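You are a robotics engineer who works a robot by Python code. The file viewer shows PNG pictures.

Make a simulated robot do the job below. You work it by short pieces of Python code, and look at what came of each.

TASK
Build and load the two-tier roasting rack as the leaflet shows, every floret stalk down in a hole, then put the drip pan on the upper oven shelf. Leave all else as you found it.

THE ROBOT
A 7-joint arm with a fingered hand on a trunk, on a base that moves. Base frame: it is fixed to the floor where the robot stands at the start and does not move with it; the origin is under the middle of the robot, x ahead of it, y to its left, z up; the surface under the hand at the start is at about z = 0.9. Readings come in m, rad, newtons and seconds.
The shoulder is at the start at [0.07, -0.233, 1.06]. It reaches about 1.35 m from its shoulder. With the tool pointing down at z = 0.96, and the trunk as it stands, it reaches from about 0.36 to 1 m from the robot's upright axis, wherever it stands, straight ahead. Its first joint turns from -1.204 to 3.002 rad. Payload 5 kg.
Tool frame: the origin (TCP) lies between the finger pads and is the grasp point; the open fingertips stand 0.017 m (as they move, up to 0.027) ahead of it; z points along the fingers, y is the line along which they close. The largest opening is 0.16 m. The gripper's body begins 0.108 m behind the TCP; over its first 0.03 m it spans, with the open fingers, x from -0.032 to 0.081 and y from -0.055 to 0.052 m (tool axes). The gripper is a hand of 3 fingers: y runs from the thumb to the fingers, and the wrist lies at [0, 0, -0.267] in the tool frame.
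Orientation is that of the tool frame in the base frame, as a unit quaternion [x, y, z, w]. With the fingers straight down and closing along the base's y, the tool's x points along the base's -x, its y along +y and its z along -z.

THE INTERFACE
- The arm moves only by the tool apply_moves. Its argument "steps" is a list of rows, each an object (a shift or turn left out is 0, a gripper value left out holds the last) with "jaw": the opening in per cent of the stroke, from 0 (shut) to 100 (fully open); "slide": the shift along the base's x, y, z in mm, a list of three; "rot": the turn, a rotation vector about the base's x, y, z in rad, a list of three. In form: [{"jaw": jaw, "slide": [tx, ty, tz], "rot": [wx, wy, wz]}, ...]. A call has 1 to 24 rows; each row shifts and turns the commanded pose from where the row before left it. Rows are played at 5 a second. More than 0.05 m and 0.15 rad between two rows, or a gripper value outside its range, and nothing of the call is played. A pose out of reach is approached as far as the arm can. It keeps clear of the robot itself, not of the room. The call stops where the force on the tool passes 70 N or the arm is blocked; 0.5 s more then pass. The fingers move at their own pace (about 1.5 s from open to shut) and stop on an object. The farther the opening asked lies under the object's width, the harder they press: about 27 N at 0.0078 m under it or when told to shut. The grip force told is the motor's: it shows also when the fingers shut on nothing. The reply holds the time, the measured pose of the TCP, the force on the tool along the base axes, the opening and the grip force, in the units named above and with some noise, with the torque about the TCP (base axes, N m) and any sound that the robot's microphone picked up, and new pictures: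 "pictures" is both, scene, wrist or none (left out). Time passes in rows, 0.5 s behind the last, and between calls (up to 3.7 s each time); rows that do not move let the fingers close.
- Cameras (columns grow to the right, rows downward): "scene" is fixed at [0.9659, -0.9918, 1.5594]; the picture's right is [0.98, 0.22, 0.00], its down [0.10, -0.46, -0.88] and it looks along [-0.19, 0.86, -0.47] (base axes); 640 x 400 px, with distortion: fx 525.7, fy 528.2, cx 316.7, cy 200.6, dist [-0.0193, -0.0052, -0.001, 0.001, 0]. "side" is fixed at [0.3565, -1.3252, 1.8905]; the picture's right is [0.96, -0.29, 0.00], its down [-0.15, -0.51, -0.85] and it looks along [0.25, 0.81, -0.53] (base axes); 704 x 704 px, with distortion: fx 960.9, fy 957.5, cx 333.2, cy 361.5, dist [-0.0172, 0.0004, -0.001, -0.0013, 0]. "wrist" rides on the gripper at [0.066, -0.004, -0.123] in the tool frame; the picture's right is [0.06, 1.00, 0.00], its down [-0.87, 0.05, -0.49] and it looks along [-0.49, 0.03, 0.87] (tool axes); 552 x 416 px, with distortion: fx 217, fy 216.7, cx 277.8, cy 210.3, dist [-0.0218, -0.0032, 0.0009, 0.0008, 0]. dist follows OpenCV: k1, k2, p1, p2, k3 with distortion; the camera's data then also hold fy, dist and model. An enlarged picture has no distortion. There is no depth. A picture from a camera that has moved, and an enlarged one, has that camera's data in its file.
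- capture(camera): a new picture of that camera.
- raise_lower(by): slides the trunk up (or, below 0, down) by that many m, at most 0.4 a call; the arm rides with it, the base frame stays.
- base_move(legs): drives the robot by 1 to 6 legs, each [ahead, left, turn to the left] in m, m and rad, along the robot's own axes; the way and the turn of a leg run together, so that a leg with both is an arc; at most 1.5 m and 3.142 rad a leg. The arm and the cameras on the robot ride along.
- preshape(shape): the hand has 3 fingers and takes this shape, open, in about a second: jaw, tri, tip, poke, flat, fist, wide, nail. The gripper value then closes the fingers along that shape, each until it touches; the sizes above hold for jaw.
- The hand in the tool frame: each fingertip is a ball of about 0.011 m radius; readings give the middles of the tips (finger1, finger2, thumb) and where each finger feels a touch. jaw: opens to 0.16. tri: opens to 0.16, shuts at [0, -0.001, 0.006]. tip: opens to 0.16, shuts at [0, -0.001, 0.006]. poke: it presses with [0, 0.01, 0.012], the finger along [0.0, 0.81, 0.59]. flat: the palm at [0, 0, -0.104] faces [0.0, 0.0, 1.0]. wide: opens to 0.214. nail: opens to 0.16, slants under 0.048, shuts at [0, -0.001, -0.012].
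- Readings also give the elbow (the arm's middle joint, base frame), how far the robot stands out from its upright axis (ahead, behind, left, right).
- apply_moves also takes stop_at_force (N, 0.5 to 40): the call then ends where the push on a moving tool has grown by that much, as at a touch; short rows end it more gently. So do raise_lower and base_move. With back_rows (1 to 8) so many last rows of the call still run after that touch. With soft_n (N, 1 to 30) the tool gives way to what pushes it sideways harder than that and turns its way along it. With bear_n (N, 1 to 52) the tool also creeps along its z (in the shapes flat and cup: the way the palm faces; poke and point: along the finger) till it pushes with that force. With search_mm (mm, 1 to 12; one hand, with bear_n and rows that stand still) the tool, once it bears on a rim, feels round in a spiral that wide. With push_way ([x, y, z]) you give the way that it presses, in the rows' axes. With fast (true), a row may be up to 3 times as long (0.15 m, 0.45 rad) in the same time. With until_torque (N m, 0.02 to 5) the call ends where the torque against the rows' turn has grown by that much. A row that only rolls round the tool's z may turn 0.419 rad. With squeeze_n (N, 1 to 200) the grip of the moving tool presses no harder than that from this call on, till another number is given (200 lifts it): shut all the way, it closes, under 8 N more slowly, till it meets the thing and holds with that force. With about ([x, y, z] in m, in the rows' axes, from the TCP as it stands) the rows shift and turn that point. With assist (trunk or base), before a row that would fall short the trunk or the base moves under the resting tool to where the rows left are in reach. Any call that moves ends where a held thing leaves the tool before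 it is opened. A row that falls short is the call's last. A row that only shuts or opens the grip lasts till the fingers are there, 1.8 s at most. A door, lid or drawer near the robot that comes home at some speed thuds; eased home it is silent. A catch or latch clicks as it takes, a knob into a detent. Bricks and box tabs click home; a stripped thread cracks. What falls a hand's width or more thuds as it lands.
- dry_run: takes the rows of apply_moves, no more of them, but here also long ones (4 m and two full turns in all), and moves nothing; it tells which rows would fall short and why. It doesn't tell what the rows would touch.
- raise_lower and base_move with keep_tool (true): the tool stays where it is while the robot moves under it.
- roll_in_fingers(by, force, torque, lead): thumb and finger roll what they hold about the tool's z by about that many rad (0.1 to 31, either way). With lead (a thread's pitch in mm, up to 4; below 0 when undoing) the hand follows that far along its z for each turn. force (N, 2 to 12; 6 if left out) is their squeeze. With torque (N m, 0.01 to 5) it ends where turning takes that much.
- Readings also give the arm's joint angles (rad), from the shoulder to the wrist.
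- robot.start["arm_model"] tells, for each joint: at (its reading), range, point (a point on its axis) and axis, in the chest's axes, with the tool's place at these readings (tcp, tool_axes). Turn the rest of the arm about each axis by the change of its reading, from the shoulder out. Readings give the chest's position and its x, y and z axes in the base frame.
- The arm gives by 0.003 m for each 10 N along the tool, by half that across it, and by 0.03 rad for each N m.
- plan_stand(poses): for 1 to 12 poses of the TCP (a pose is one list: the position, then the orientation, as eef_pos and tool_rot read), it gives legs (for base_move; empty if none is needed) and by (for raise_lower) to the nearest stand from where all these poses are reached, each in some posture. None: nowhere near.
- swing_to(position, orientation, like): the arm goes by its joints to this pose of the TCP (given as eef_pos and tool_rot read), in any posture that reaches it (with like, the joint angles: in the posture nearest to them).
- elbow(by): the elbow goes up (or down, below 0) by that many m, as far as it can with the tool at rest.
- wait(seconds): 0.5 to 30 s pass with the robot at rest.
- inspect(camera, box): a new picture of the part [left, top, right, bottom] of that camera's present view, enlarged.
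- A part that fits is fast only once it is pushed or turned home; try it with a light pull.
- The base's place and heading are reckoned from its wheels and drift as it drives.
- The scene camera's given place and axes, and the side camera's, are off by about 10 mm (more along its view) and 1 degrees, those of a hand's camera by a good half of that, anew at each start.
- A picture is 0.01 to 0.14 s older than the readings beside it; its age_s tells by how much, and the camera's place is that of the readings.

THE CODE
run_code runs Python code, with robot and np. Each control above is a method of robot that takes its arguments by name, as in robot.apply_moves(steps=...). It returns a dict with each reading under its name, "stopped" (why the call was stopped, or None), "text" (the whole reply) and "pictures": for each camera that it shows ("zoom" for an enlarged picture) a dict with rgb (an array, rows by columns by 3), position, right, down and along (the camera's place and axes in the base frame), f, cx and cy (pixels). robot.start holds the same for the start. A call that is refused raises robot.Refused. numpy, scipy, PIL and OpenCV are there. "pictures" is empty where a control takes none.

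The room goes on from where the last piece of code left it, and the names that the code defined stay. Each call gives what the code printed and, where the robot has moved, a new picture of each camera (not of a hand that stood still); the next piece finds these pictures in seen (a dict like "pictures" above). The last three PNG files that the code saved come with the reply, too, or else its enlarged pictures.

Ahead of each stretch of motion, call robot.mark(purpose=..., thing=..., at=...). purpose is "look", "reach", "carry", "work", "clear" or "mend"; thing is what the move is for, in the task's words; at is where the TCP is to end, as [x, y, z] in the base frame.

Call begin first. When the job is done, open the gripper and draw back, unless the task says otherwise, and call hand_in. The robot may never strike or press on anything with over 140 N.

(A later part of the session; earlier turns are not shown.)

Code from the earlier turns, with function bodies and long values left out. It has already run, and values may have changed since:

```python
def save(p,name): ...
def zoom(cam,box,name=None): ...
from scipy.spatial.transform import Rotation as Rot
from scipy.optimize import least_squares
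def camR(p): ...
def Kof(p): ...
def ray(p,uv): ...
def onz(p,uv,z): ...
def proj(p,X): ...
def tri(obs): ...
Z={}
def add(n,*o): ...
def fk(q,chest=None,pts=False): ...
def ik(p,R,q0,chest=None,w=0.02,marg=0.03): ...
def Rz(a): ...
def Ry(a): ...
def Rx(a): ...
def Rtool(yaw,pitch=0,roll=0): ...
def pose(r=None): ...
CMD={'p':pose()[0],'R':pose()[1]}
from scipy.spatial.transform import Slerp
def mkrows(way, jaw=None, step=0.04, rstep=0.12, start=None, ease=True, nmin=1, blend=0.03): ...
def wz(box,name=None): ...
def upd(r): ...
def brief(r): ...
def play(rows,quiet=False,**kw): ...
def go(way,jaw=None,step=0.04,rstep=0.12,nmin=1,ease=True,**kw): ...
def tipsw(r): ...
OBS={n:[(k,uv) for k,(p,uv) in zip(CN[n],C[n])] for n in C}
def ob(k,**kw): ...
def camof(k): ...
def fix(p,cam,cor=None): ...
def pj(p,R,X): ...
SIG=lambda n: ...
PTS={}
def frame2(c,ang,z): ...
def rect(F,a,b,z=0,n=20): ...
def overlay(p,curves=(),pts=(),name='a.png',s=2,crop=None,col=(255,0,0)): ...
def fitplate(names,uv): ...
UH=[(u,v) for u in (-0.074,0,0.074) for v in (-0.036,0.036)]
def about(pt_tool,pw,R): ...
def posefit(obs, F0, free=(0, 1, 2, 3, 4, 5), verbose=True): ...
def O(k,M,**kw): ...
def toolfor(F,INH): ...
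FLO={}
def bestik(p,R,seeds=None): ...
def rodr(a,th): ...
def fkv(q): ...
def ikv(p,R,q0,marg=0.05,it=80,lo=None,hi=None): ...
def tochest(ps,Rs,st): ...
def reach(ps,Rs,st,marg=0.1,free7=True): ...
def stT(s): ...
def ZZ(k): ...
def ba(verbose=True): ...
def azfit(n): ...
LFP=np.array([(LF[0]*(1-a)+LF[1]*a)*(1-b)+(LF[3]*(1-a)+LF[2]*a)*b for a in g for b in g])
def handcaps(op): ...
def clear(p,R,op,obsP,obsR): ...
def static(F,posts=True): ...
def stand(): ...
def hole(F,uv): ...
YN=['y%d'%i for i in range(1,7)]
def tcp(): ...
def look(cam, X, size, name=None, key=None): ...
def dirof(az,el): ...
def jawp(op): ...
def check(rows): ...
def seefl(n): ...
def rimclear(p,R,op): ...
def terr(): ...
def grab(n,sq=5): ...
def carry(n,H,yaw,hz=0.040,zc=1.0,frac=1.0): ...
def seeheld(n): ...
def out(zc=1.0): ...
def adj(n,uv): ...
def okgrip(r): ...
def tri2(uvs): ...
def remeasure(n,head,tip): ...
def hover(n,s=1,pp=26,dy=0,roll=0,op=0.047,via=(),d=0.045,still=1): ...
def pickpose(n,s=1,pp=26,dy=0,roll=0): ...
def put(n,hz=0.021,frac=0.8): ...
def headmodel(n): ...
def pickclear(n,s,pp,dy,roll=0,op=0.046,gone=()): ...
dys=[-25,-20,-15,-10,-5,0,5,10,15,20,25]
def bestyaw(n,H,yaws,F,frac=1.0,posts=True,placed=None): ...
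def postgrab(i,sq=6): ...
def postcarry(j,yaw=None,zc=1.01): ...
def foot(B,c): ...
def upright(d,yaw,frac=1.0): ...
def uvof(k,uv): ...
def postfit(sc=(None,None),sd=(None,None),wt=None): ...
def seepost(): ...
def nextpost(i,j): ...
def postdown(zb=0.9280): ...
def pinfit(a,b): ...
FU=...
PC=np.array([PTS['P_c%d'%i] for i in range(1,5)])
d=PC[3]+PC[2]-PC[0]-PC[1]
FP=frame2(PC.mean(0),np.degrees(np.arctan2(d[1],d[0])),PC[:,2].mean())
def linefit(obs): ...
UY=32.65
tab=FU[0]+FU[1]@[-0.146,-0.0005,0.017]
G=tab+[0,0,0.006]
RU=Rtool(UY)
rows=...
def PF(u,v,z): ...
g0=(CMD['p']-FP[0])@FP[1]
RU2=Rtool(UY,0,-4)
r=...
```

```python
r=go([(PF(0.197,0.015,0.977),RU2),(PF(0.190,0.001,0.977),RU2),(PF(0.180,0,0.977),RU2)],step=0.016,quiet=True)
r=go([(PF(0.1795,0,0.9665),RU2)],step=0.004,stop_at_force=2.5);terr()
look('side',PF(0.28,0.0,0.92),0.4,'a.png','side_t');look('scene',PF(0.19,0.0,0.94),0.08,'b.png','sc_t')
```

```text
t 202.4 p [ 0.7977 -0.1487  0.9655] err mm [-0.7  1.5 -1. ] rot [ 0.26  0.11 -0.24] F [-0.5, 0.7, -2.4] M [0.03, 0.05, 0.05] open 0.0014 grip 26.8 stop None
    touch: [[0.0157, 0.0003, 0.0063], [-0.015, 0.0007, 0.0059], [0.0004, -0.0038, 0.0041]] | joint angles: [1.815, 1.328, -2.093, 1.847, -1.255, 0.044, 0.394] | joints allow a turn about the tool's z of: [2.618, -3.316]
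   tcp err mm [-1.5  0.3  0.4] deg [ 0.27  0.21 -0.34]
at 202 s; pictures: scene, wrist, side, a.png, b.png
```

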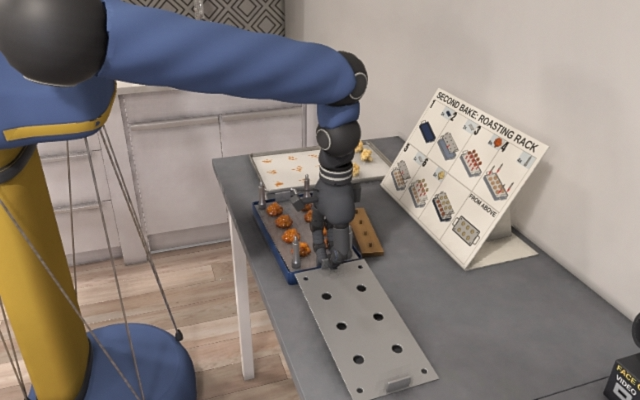

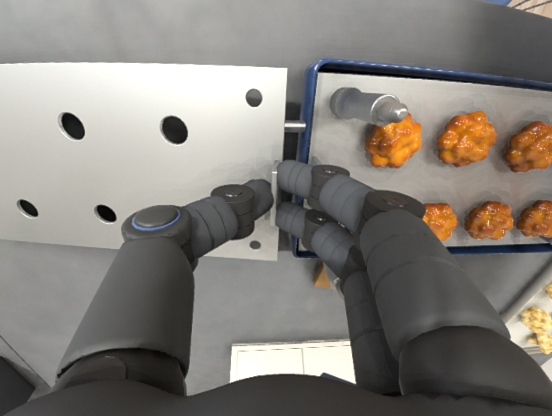

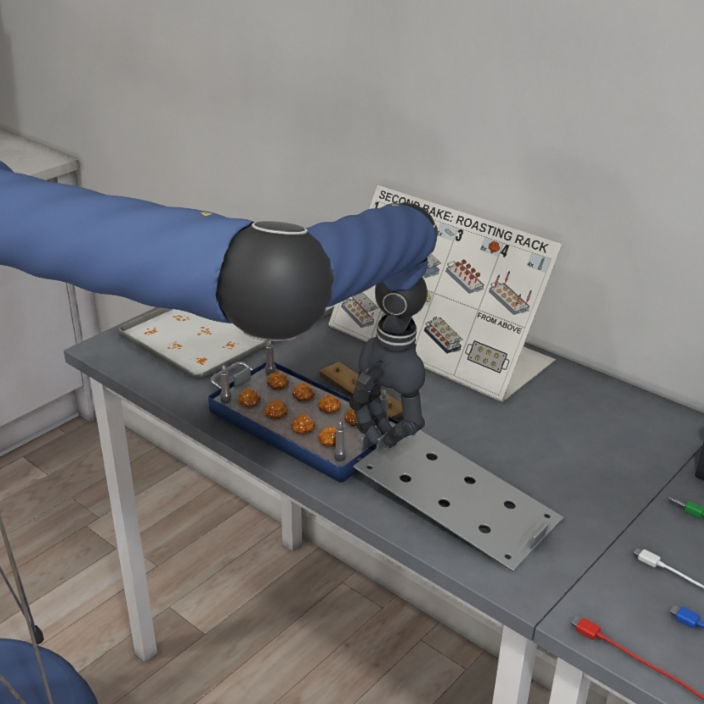

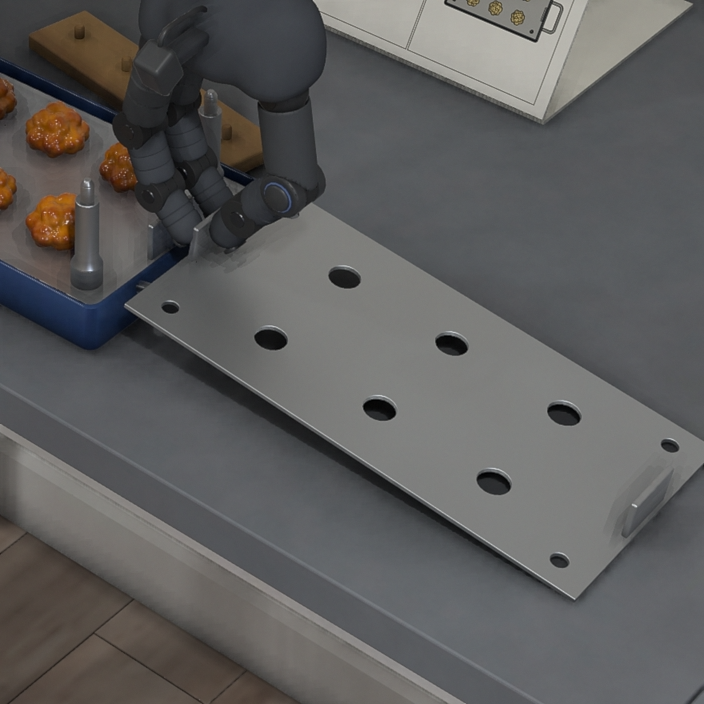

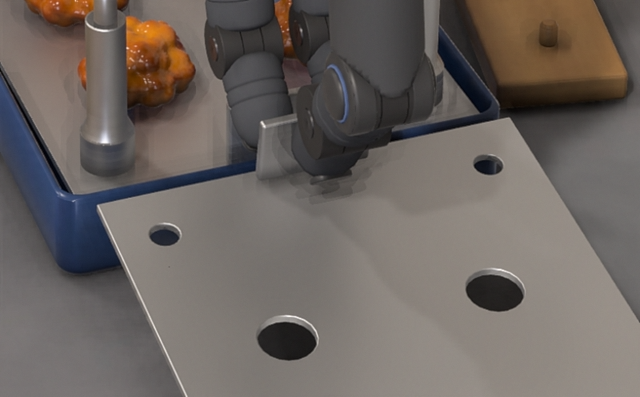

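```python
UM={'h%d'%(i+1):(u*1.005,v*0.997,0) for i,(u,v) in enumerate(UH)}
UM.update(s1=(-.1297,-.058,0),s2=(-.1297,.058,0),s3=(.1297,.058,0),s4=(.1297,-.058,0),c1=(-.1493,-.0744,0),c2=(-.1493,.0744,0),c3=(.1493,.0744,0),c4=(.1493,-.0744,0))
b=O('side_t',UM,h1=(271,337),h2=(345,276),h3=(379,407),h4=(452,343),h5=(494,481),h6=(564,412),s1=(170,306),s4=(560,560),s3=(670,445),c1=(124,305),c4=(574,599))
c=O('sc_t',UM,s1=(165,234),s2=(488,165),h1=(288,337),h2=(495,289),c1=(98,205),c2=(509,118))
F=posefit(b+c,(PF(0.32,0,0.92),FP[1]@Ry(7)))
for u in(-0.1493,-0.13,0,0.1493): X=F[0]+F[1]@[u,0,-0.003];print(((X-FP[0])@FP[1])[:2],X[2])
r=go([(CMD['p']+[0,0,-0.012],CMD['R'])],step=0.003,stop_at_force=2.0);terr()
```

```text
c [ 0.8768 -0.2686  0.925 ] yaw,pitch,roll [-56.7001   7.7791  -0.0315] res mm max 0.8
[0.1732 0.0005] 0.9422102755382189
[0.1923 0.0007] 0.9395979245853456
[0.3211 0.002 ] 0.9220017782706552
[0.4691 0.0036] 0.9017932810030915
t 203.4 p [ 0.798  -0.1481  0.9657] err mm [-0.4  2.1 11.2] rot [ 0.26  0.11 -0.24] F [0.1, -0.1, 0.2] M [0.02, 0.07, 0.07] open 0.0014 grip 26.5 stop stopped in row 3: the force on the tool changed by as much as was asked; the commanded pose now lies on the row's line, as far along as the tool got
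    touch: [[0.0144, 0.0, 0.0048], [-0.0153, -0.0005, 0.0054], [-0.0002, -0.0047, 0.0043]] | joint angles: [1.813, 1.326, -2.091, 1.845, -1.255, 0.042, 0.394] | joints allow a turn about the tool's z of: [2.618, -3.316] | stopped in row 3: the force on the tool changed by as much as was asked; the commanded pose now lies on the row's line, as far along as the tool got
   tcp err mm [-0.6 -1.4  0.8] deg [-0.01  0.07 -0.11]
at 203 s; pictures: scene, wrist, side
```

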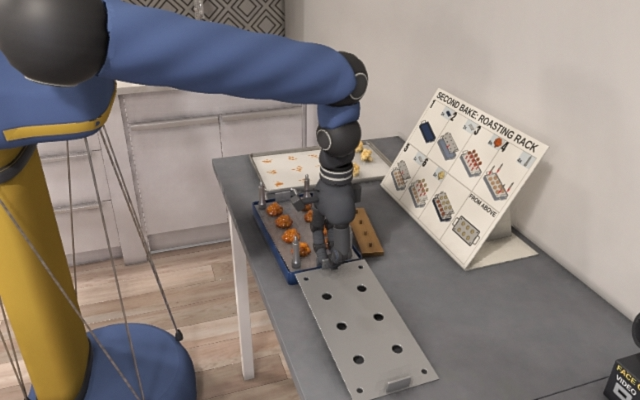

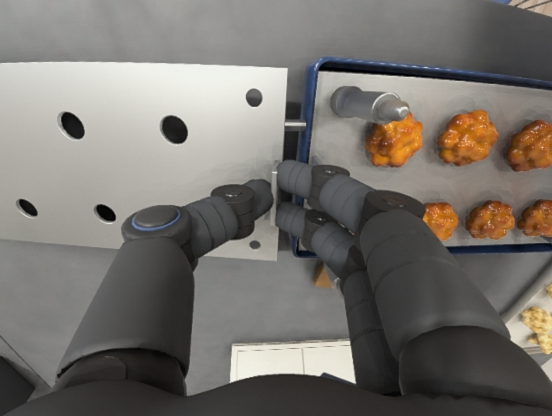

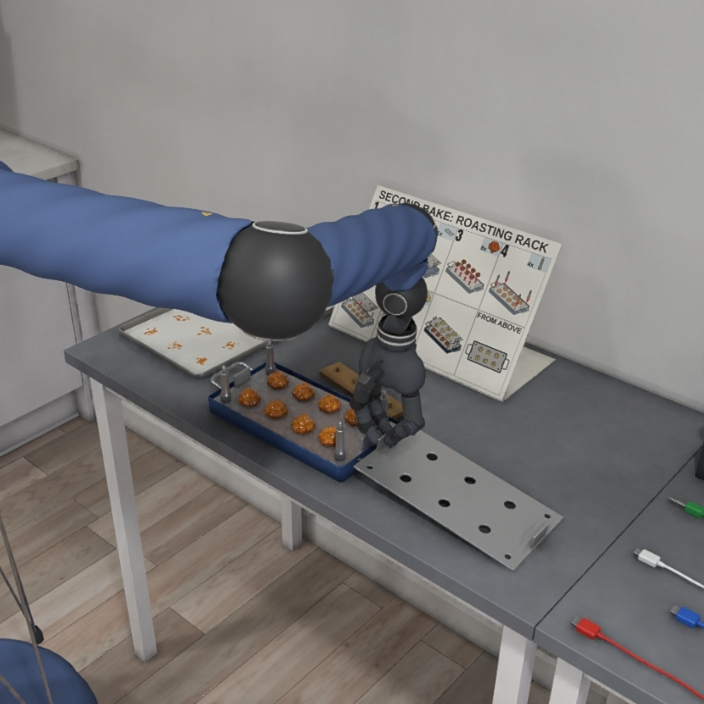

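```python
r=play([{'jaw':jawp(0.013)},{}],quiet=True)
Rg=F[1]@np.diag([1.,-1,-1]);Gc=F[0]+F[1]@[0,-0.0006,0.0005]
robot.mark(purpose='reach',thing='upper rack plate',at=Gc.tolist())
p0=CMD['p'];rows=mkrows([(p0+[0,0,0.03]+FP[1][:,0]*0.004,CMD['R']),(PF(0.25,0,1.005),Rtool(62)),(Gc+F[1][:,2]*0.05,Rg),(Gc+F[1][:,2]*0.035,Rg)],step=0.03,rstep=0.14)
for row in rows[5:]: row['jaw']=100
if check(rows): r=play(rows+[{},{}]);terr()
Z['wa']=wz([0,0,552,416],'a.png');Z['wa']['stand']=1
print({n:proj(ZZ('wa'),F[0]+F[1]@UM[n])[0].round(1).tolist() for n in UM})
```

```text
t 208.2 p [ 0.8775 -0.2738  0.9613] err mm [-1.5 -0.8  1.2] rot [-0.08  0.06  0.23] F [0.5, -0.4, -0.3] M [0.02, -0.03, -0.01] open 0.1594 grip 0.1 stop None
    mean force: [-0.07, -0.18, -0.36] | joint angles: [1.84, 1.347, -2.164, 1.51, -1.237, 0.206, -1.536] | joints allow a turn about the tool's z of: [4.538, -1.396]
   tcp err mm [-1.  -1.1  1.8] deg [-0.03 -0.03  0.11]
{'h1': [306.2, 248.7], 'h2': [240.1, 245.8], 'h3': [316.9, 184.7], 'h4': [236.9, 180.1], 'h5': [333.2, 87.0], 'h6': [232.0, 79.2], 's1': [318.2, 284.2], 's2': [223.4, 280.8], 's3': [186.2, -43.8], 's4': [389.7, -23.4], 'c1': [328.4, 295.2], 'c2': [211.5, 291.2], 'c3': [146.3, -106.1], 'c4': [432.3, -74.3]}
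at 208 s; pictures: scene, wrist, side, a.png
```

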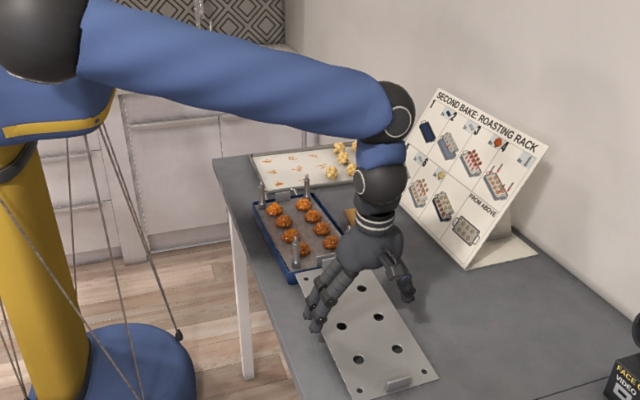

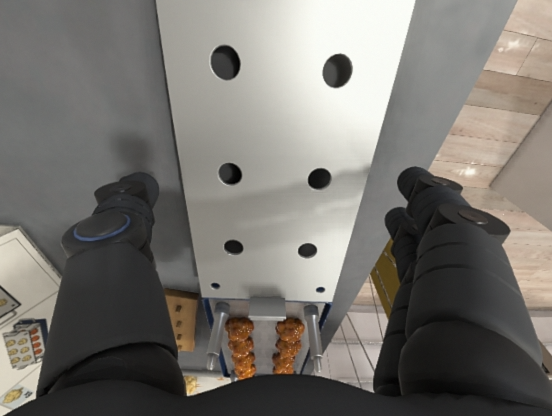

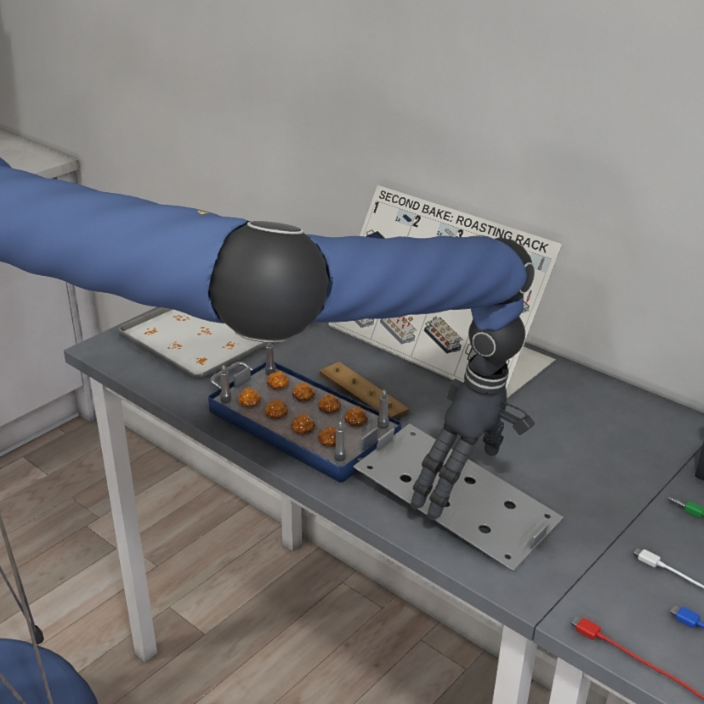

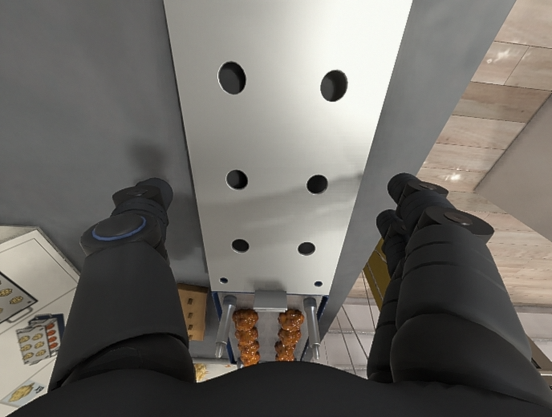

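```python
p,R=tcp();e=p-CMD['p']
r=go([(Gc-e*0.8,Rg)],step=0.014,quiet=True);p,R=terr();print('mid-plane in tool',(F[0]-0.0015*F[1][:,2]-p)@R,r['wrist_force'])
r=play([{'jaw':80},{}],squeeze_n=18);print(r['fingertips'])
robot.mark(purpose='carry',thing='upper rack plate',at=PF(0,0,0.992).tolist())
r=go([(CMD['p']+[0,0,0.012],CMD['R'])],step=0.008)
Z['wa']=wz([0,0,552,416],'a.png');Z['wa']['stand']=1;look('side',F[0],0.36,'b.png','side_t')
```

```text
tcp err mm [-0.3 -1.1  0.4] deg [-0.07  0.05  0.03]
mid-plane in tool [-0.0006 -0.0003  0.0011] [-0.4, 1.4, -0.3]
t 210.5 p [ 0.8764 -0.2688  0.925 ] err mm [-0.8 -0.7  1. ] rot [0.02 0.   0.23] F [0.4, -0.1, -0.4] M [0.05, -0.01, -0.04] open 0.1467 grip 17.9 stop None
    mean force: [0.42, -0.09, 0.02] | touch: [[0.0153, 0.0738, 0.0045], [-0.0153, 0.0746, 0.0037], [0.0005, -0.0753, 0.0028]] | joint angles: [1.773, 1.332, -2.166, 1.501, -1.166, 0.201, -1.524] | joints allow a turn about the tool's z of: [4.538, -1.396]
[[0.0146, 0.0813, 0.0066], [-0.0146, 0.0819, 0.0075], [0.0005, -0.0848, 0.0056]]
t 211.6 p [ 0.8773 -0.2689  0.9353] err mm [ 0.1 -0.8 -0.7] rot [-0.08  0.06  0.23] F [0.1, -1.1, -4.0] M [0.01, -0.02, -0.04] open 0.1462 grip 18.2 stop None
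    touch: [[0.015, 0.0738, 0.0046], [-0.0147, 0.0746, 0.0042], [-0.0002, -0.0764, 0.0039]] | joint angles: [1.787, 1.337, -2.157, 1.504, -1.192, 0.201, -1.525] | joints allow a turn about the tool's z of: [4.538, -1.396]
at 212 s; pictures: scene, wrist, side, a.png, b.png
```

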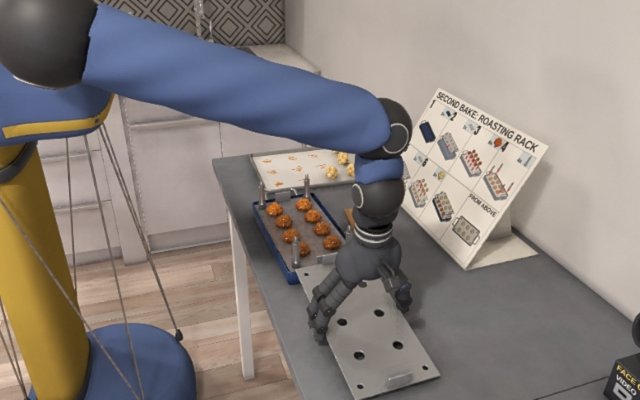

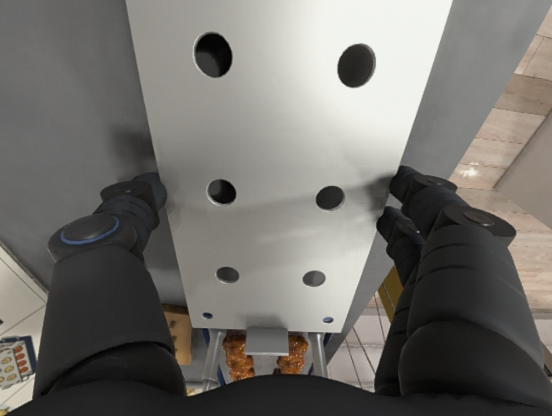

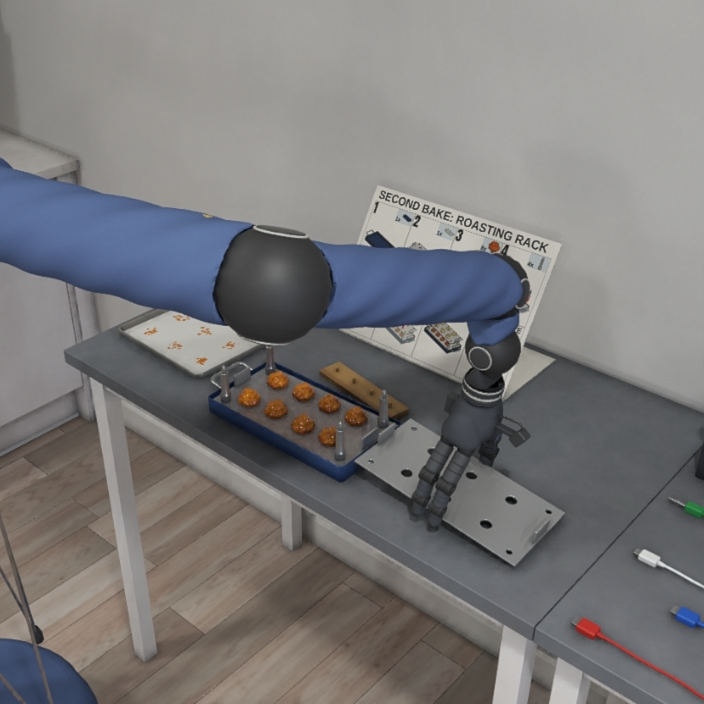

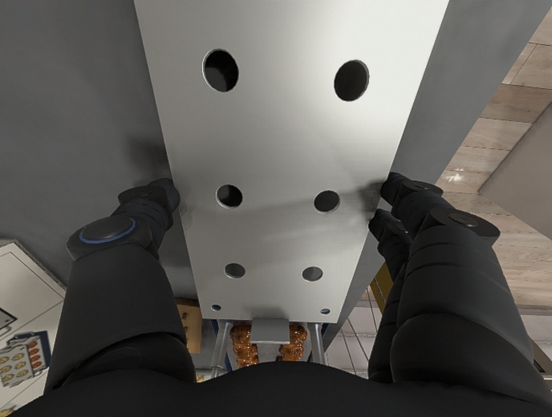

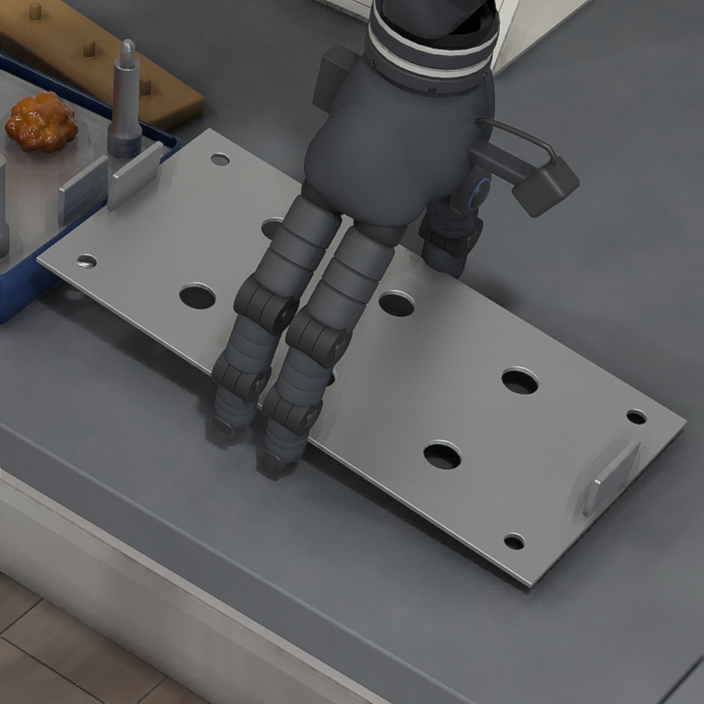

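```python
a=O('wa',UM,h6=(221,70),h5=(351,80),h4=(229,196),h3=(327,201),h2=(235,271),h1=(313,274),s2=(217,308),s1=(325,311))
b=O('side_t',UM,h1=(197,295),h4=(397,303),h5=(442,454),h6=(520,380),s1=(87,261),s2=(220,159),s3=(636,416),s4=(514,541),c1=(36,259),c2=(210,127),c3=(686,423),c4=(531,586))
F=posefit(a+b,F);p,R=tcp();INH=((F[0]-p)@R,R.T@F[1]);print(INH[0])
FT=fitplate(['T1','T2','T3','T4'],[(-.1297,-.058),(-.1297,.058),(.1297,.058),(.1297,-.058)])
tp,tR=toolfor((np.r_[FT[0][:2],1.0085],FT[1]),INH)
p0=CMD['p'];U_=FP[1][:,0]
way=[(p0+[0,0,0.03]+0.004*U_,Slerp([0,1],Rot.from_matrix([CMD['R'],tR]))(0.5).as_matrix()),(np.r_[(p0+0.004*U_)[:2],1.012],tR),(np.r_[(p0-0.015*U_)[:2],1.027],tR),(np.r_[(tp+0.012*U_)[:2],1.027],tR),(tp+[0,0,0.008],tR),(tp,tR)]
rows=mkrows(way,step=0.028)
if check(rows): r=play(rows+[{}]);terr()
Z['wa']=wz([0,0,552,416],'a.png');Z['wa']['stand']=1;look('side',FT[0],0.34,'b.png','side_t');look('scene',FT[0],0.2,'c.png','sc_t')
```

```text
c [ 0.8781 -0.2698  0.9349] yaw,pitch,roll [-56.802   8.216  -0.084] res mm max 1.17
[ 0.0005 -0.0007  0.002 ]
[  0.7007  -0.0014 -56.4015   0.9985] 0.0007340771177798411 1.001111769363164
t 215.3 p [ 0.6995 -0.0015  1.0109] err mm [-0.4 -0.1  0.4] rot [0.06 0.01 0.05] F [-0.6, 0.6, -3.3] M [-0.01, -0.01, 0.0] open 0.1461 grip 17.7 stop None
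    touch: [[0.0141, 0.0738, 0.005], [-0.0152, 0.0735, 0.0048], [-0.0008, -0.0764, 0.0041]] | joint angles: [1.831, 1.138, -2.053, 2.147, -1.314, -0.054, -0.723] | joints allow a turn about the tool's z of: [3.665, -2.269]
   tcp err mm [-1.4 -1.5 -0.2] deg [ 0.14  0.12 -0.07]
at 215 s; pictures: scene, wrist, side, a.png, b.png, c.png
```

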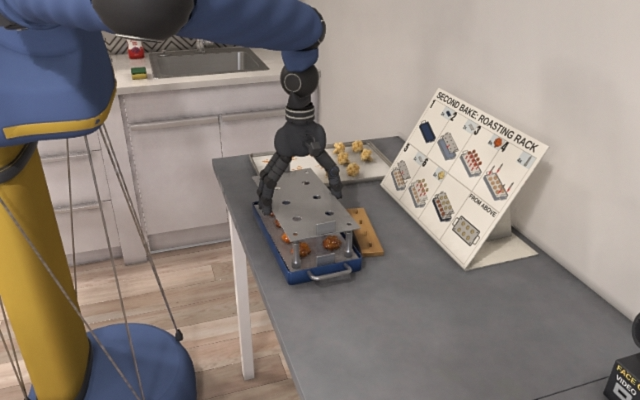

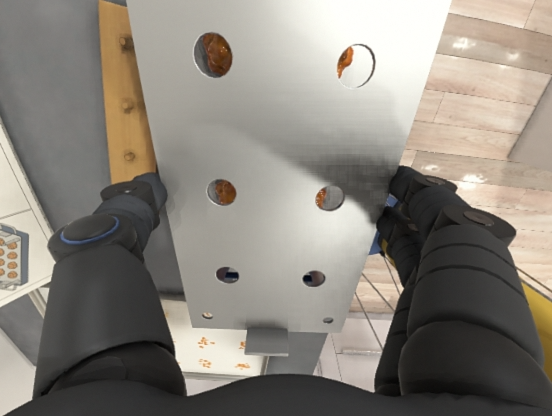

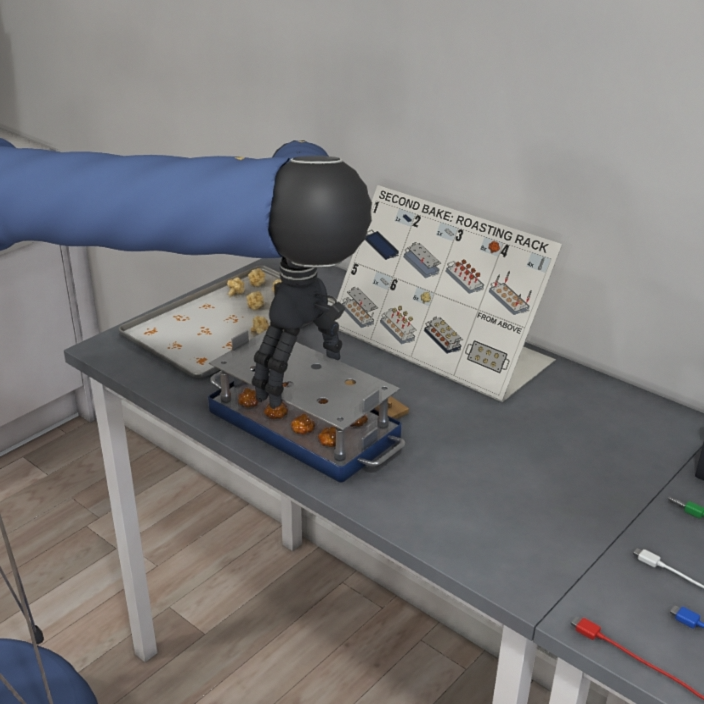

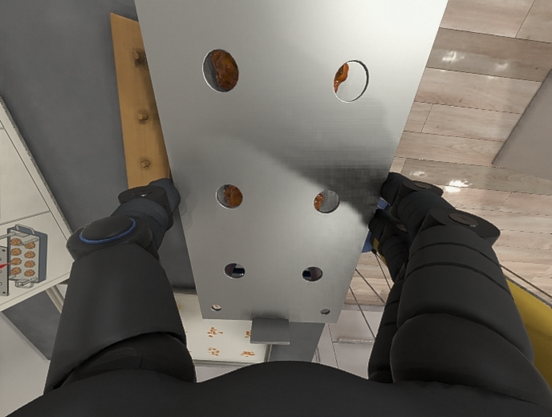

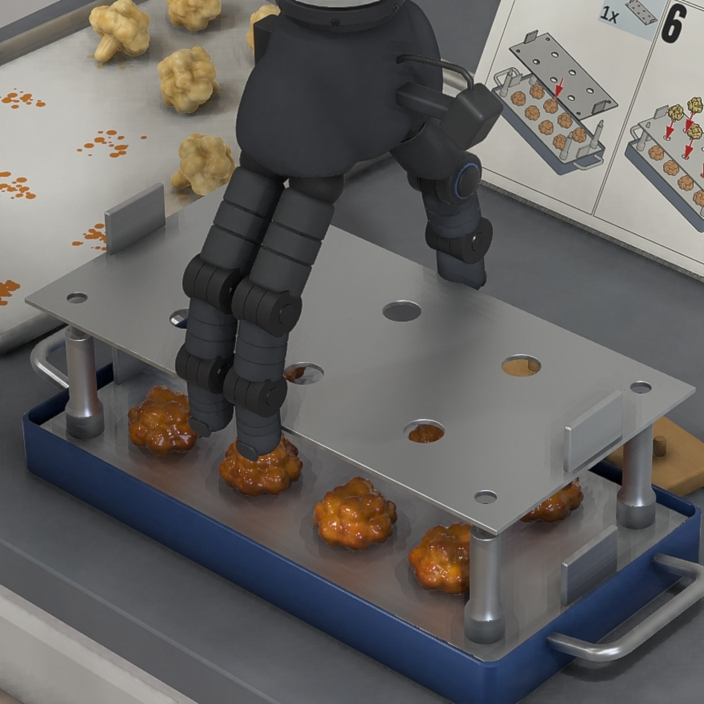

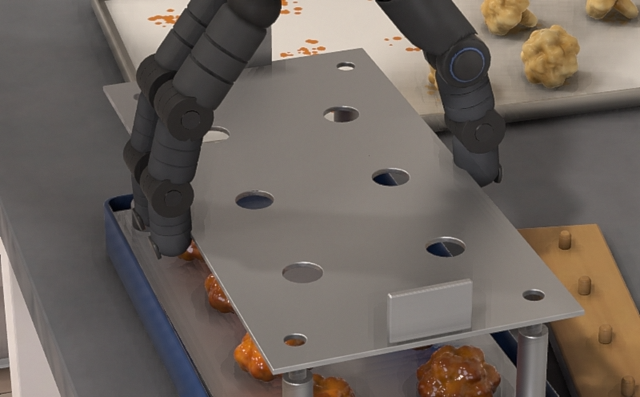

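```python
a=O('wa',UM,h6=(221,71),h5=(351,81),h4=(229,196),h3=(327,202),h2=(235,271),h1=(313,274),s2=(217,308),s1=(325,312))
b=O('side_t',UM,h4=(402,310),h5=(424,430),h6=(521,364),s1=(77,298),s3=(641,387),s4=(486,497),c1=(24,301),c3=(696,389),c4=(496,532))
c=O('sc_t',UM,s2=(346,66),h2=(341,114),h3=(254,200),h4=(391,176),h5=(302,271),h6=(445,246),s3=(534,295),s4=(295,340),c1=(102,86),c2=(360,48),c3=(584,312),c4=(273,372))
posefit(a,FT);F=posefit(b+c,FT)
for i in range(1,5):
    T=PTS['T%d'%i];T2=tri([(ZZ(k),uv) for k,uv in OBS['T%d'%i][:2]])[0];h=F[0]+F[1]@UM['s%d'%i];print(i,np.round((T-h)*1000,1),np.round((T2-h)*1000,1))
P=[PTS['T%d'%i]-[0,0,z] for i in range(1,5) for z in(0,0.014,0.06)]
overlay(ZZ('side_t'),[],P,name='a.png',s=2,crop=(0,270,704,670))
```

```text
c [ 0.6995 -0.0027  1.0088] yaw,pitch,roll [-56.3558   0.0025  -0.3329] res mm max 0.95
c [ 0.7008 -0.0031  1.0085] yaw,pitch,roll [-56.3469   0.2894  -0.1969] res mm max 1.25
1 [ 0.3  2.5 -8.6] [ 0.2  2.5 -8.6]
2 [-0.1  0.8 -7.6] [-0.   0.8 -7.5]
3 [-0.2  2.2 -6.7] [ 0.1  2.1 -6.7]
4 [-0.2  1.4 -6.9] [ 0.3  2.2 -7.9]
at 215 s; pictures: a.png
```

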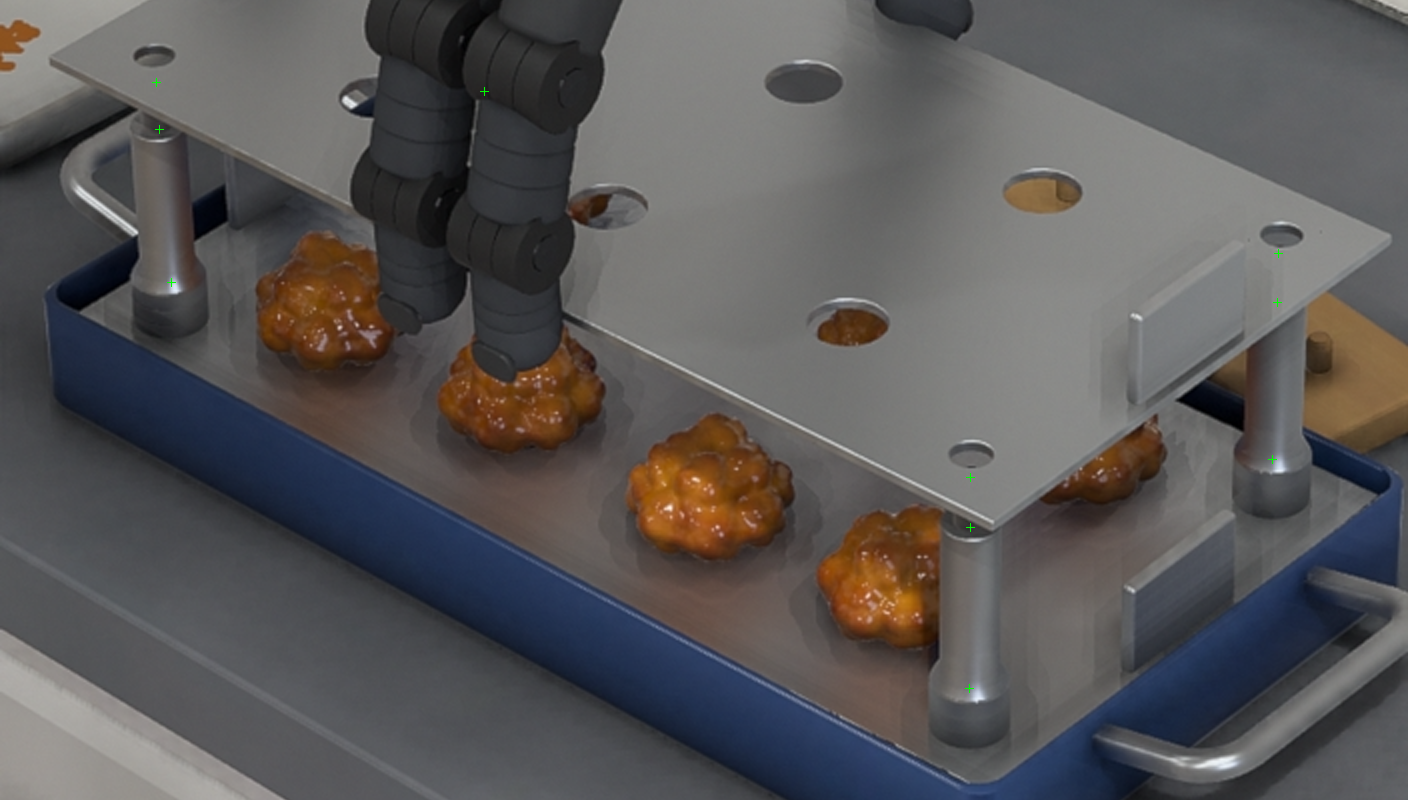

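```python
p0=CMD['p'];d=np.array([0.0004,0.0017,0])
r=go([(p0+d+[0,0,-0.003],CMD['R']),(p0+d+[0,0,-0.0215],CMD['R'])],step=0.004,stop_at_force=5);p,R=terr();print('plate top at',p+R@INH[0])
look('side',FT[0],0.34,'b.png','side_t')
```

```text
t 217.4 p [0.6996 0.0008 0.9931] err mm [-0.7  0.5  4.1] rot [0.06 0.01 0.31] F [-1.1, 0.1, -2.6] M [-0.01, -0.02, 0.01] open 0.1455 grip 17.2 stop stopped in row 7: the force on the tool changed by as much as was asked; the commanded pose now lies on the row's line, as far along as the tool got
    touch: [[0.0146, 0.0741, 0.0046], [-0.0152, 0.0737, 0.0054], [-0.0007, -0.0767, 0.0036]] | joint angles: [1.798, 1.131, -2.054, 2.133, -1.29, -0.077, -0.733] | joints allow a turn about the tool's z of: [3.665, -2.269] | stopped in row 7: the force on the tool changed by as much as was asked; the commanded pose now lies on the row's line, as far along as the tool got
   tcp err mm [ 1.8 -0.6  0.4] deg [ 0.13  0.03 -0.22]
plate top at [0.7023 0.0001 0.9915]
at 217 s; pictures: scene, wrist, side, b.png
```

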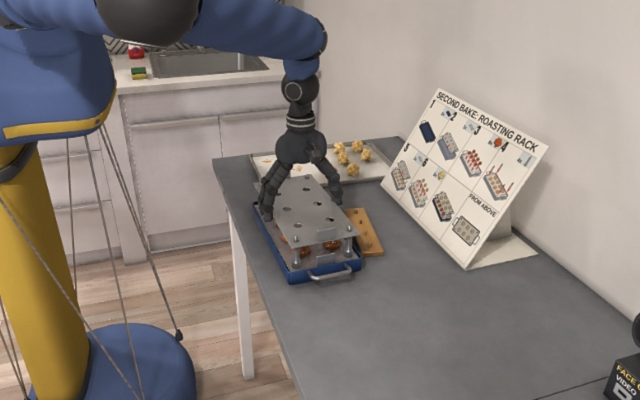

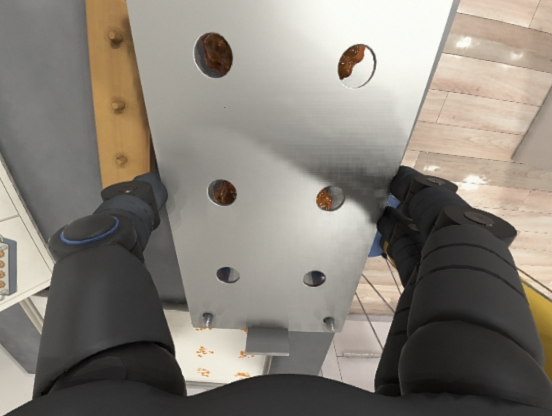

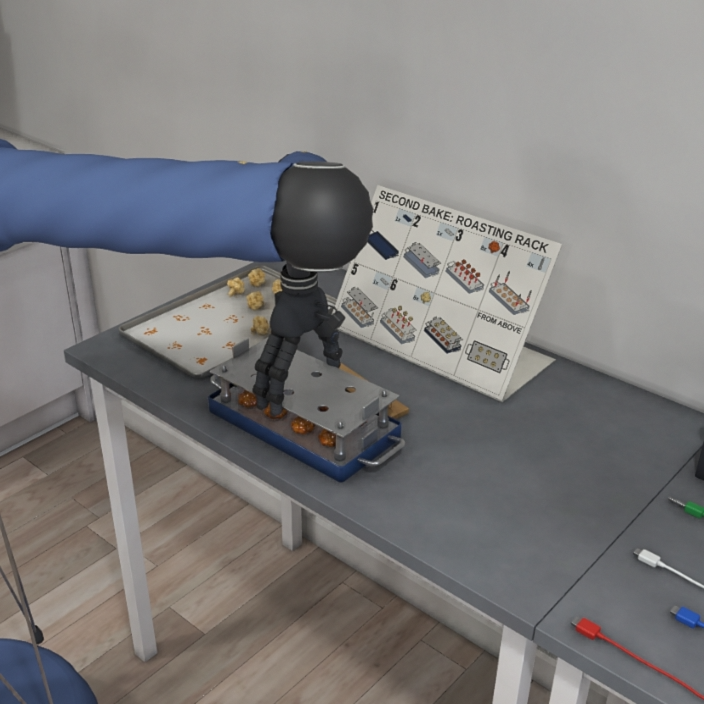

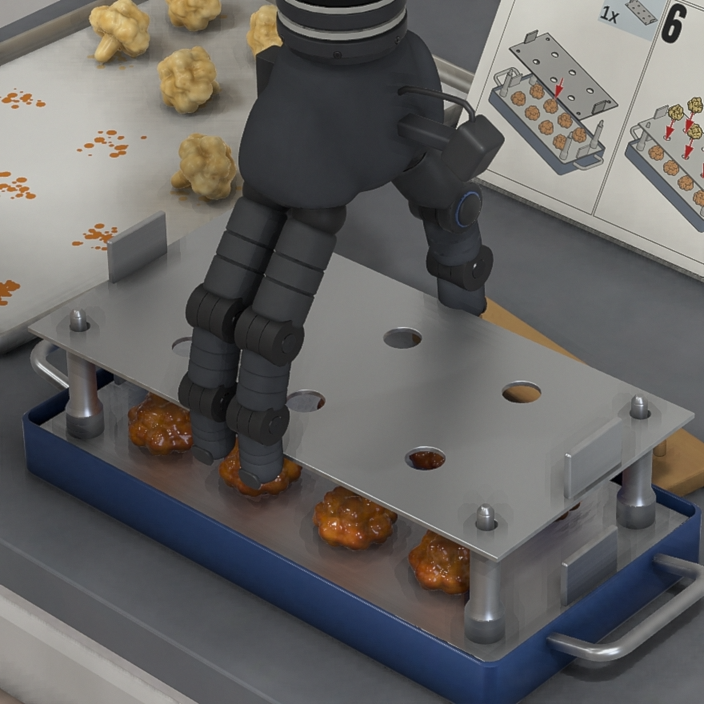

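```python
r=go([(CMD['p']+[0,0,-0.0045],CMD['R'])],step=0.0015,ease=False,quiet=True);brief(r);r=play([{},{}]);p,R=terr();print('plate top at',p+R@INH[0])
look('side',FT[0],0.34,'b.png','side_t')
```

```text
t 218.3 p [0.699  0.0002 0.9925] err mm [-0.6 -0.6  3.9] rot [0. 0. 0.] F [-1.0, 0.4, 8.1] M [-0.01, 0.03, 0.0] open 0.1457 grip 17.4 stop None
    touch: [[0.0146, 0.0747, 0.0028], [-0.0149, 0.0741, 0.0035], [-0.0009, -0.0759, 0.0033]] | joint angles: [1.792, 1.131, -2.053, 2.128, -1.288, -0.079, -0.737] | joints allow a turn about the tool's z of: [3.665, -2.269]
t 218.7 p [0.6991 0.0002 0.9925] err mm [-0.5 -0.6  3.9] rot [-0.05  0.15 -0.  ] F [-2.0, 0.5, 8.4] M [-0.03, 0.03, 0.0] open 0.1457 grip 17.8 stop None
    mean force: [-1.46, -0.02, 8.58] | touch: [[0.0154, 0.0747, 0.0034], [-0.0155, 0.0747, 0.0026], [-0.0002, -0.0756, 0.0034]] | joint angles: [1.792, 1.131, -2.053, 2.128, -1.288, -0.079, -0.737] | joints allow a turn about the tool's z of: [3.665, -2.269]
   tcp err mm [ 0.7 -1.6  2.5] deg [ 0.19  0.08 -0.27]
plate top at [ 0.7011 -0.0008  0.9891]
at 219 s; pictures: scene, wrist, side, b.png
```

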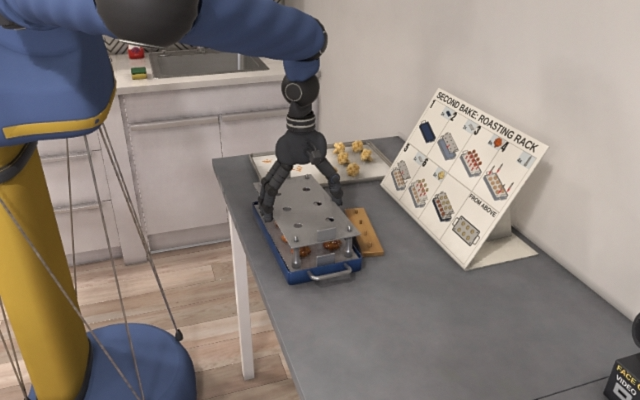

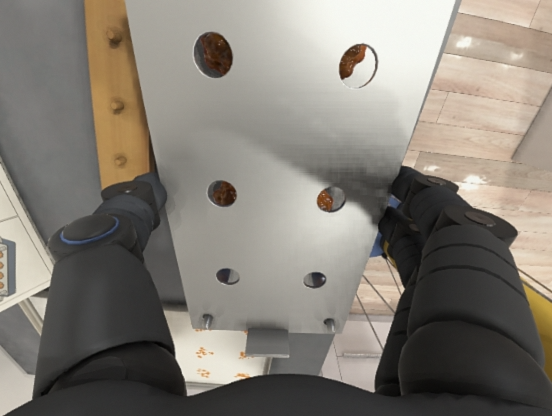

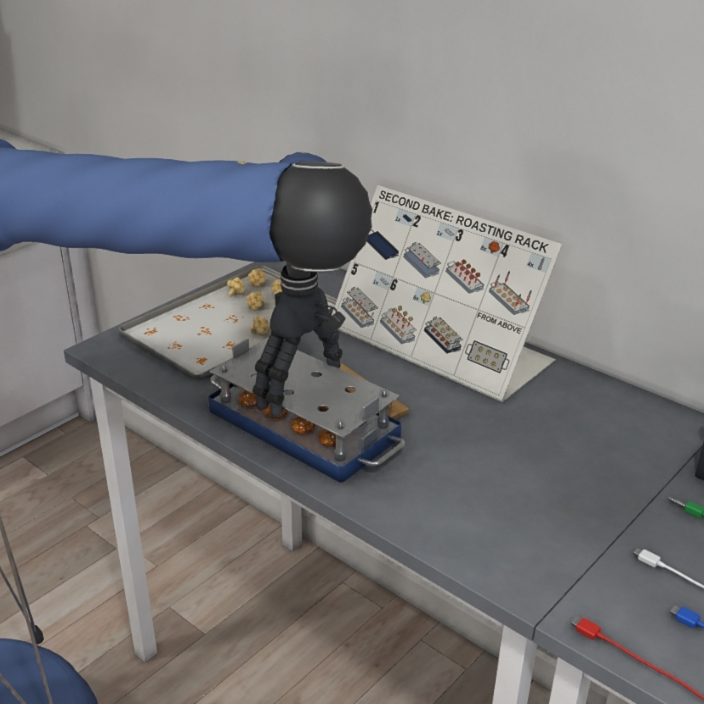

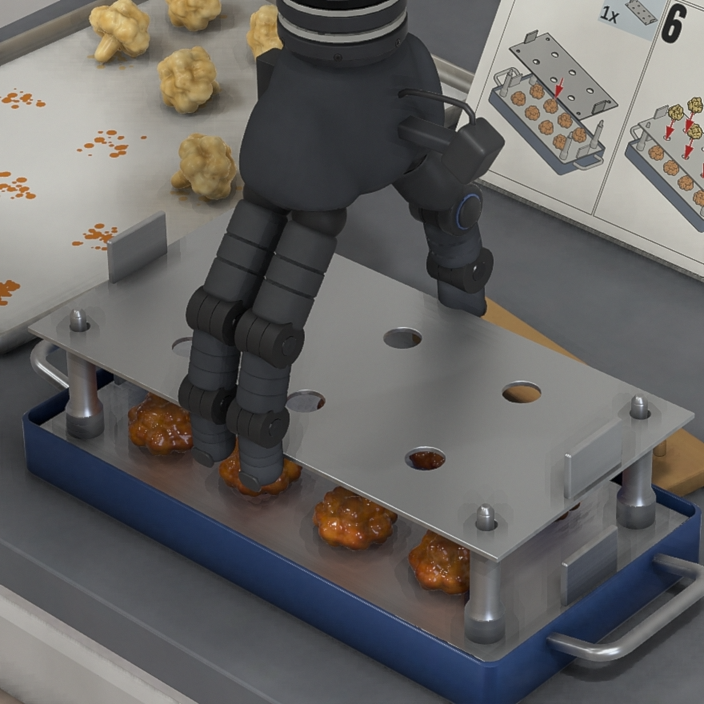

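```python
robot.mark(purpose='clear',thing='upper rack plate',at=(CMD['p']+[0,0,0.06]).tolist())
r=play([{'slide':[0,0,2.5]},{'jaw':100},{'slide':[0,0,10]},{'slide':[0,0,25]},{'slide':[0,0,20]}])
for n in YN: FLO[n]['c']=np.r_[PTS[n][:2],0.9242]
for n,gone in[('y1',[]),('y6',['y1']),('y3',['y1','y6']),('y2',['y1','y6','y3']),('y4',['y1','y6','y3','y2']),('y5',['y1','y6','y3','y2'])]:
    for s in(1,-1): print(n,FLO[n]['az'],s,[min(list(pickclear(n,s,26,dy,gone=gone).values())+[15]) for dy in dys],rimclear(*pickpose(n,s),0.047),round(clear(*pickpose(n,s),0.047,LFP,np.full(len(LFP),0.003))*1000))
Z['wa']=wz([0,0,552,416],'a.png');Z['wa']['stand']=1;look('side',FT[0],0.34,'b.png','side_t');look('scene',FT[0],0.2,'c.png','sc_t')
```

```text
t 220.8 p [ 0.6999 -0.0006  1.0447] err mm [ 0.3 -1.4 -1.4] rot [-0.05  0.15 -0.26] F [-0.1, 0.3, 0.0] M [0.0, -0.02, 0.01] open 0.1594 grip 0.1 stop None
    joint angles: [1.881, 1.143, -2.042, 2.161, -1.353, -0.009, -0.716] | joints allow a turn about the tool's z of: [3.665, -2.269]
y1 -143.0 1 [2, 2, 3, 5, 8, 11, 14, 15, 15, 15, 15] (array([ -1., 247.]), np.float64(3.9)) 164
y1 -143.0 -1 [3, 6, 10, 10, 10, 11, 11, 13, 12, 8, 4] (array([  3., 256.]), np.float64(3.9)) 180
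y6 56.0 1 [9, 11, 13, 15, 15, 15, 15, 15, 12, 8, 4] (array([146., 192.]), np.float64(3.9)) 47
y6 56.0 -1 [13, 13, 14, 15, 14, 10, 6, 2, -2, -5, -8] (array([153., 166.]), np.float64(3.9)) 42
y3 154.0 1 [15, 15, 15, 15, 15, 15, 15, 15, 15, 15, 15] (array([170., 144.]), np.float64(3.9)) 90
y3 154.0 -1 [15, 15, 15, 15, 15, 15, 15, 15, 15, 15, 15] (array([177., 147.]), np.float64(3.9)) 64
y2 20.0 1 [15, 15, 15, 15, 15, 15, 15, 15, 15, 15, 15] (array([ 57., 185.]), np.float64(3.9)) 126
y2 20.0 -1 [15, 15, 15, 15, 15, 15, 15, 15, 15, 15, 15] (array([ 62., 154.]), np.float64(3.9)) 127
y4 35.0 1 [10, 10, 9, 9, 9, 5, 2, -1, -3, -4, -3] (array([  3., 247.]), np.float64(3.9)) 172
y4 35.0 -1 [13, 10, 7, 5, 2, 1, 1, 1, 1, 2, 4] (array([  2., 218.]), np.float64(3.9)) 156
y5 -1.0 1 [15, 15, 13, 10, 6, 3, 1, -1, -2, -1, 1] (array([ 54., 261.]), np.float64(3.9)) 118
y5 -1.0 -1 [7, 3, 0, -4, -6, -6, -5, -3, -1, 1, 4] (array([ 55., 231.]), np.float64(3.9)) 118
at 221 s; pictures: scene, wrist, side, a.png, b.png, c.png
```

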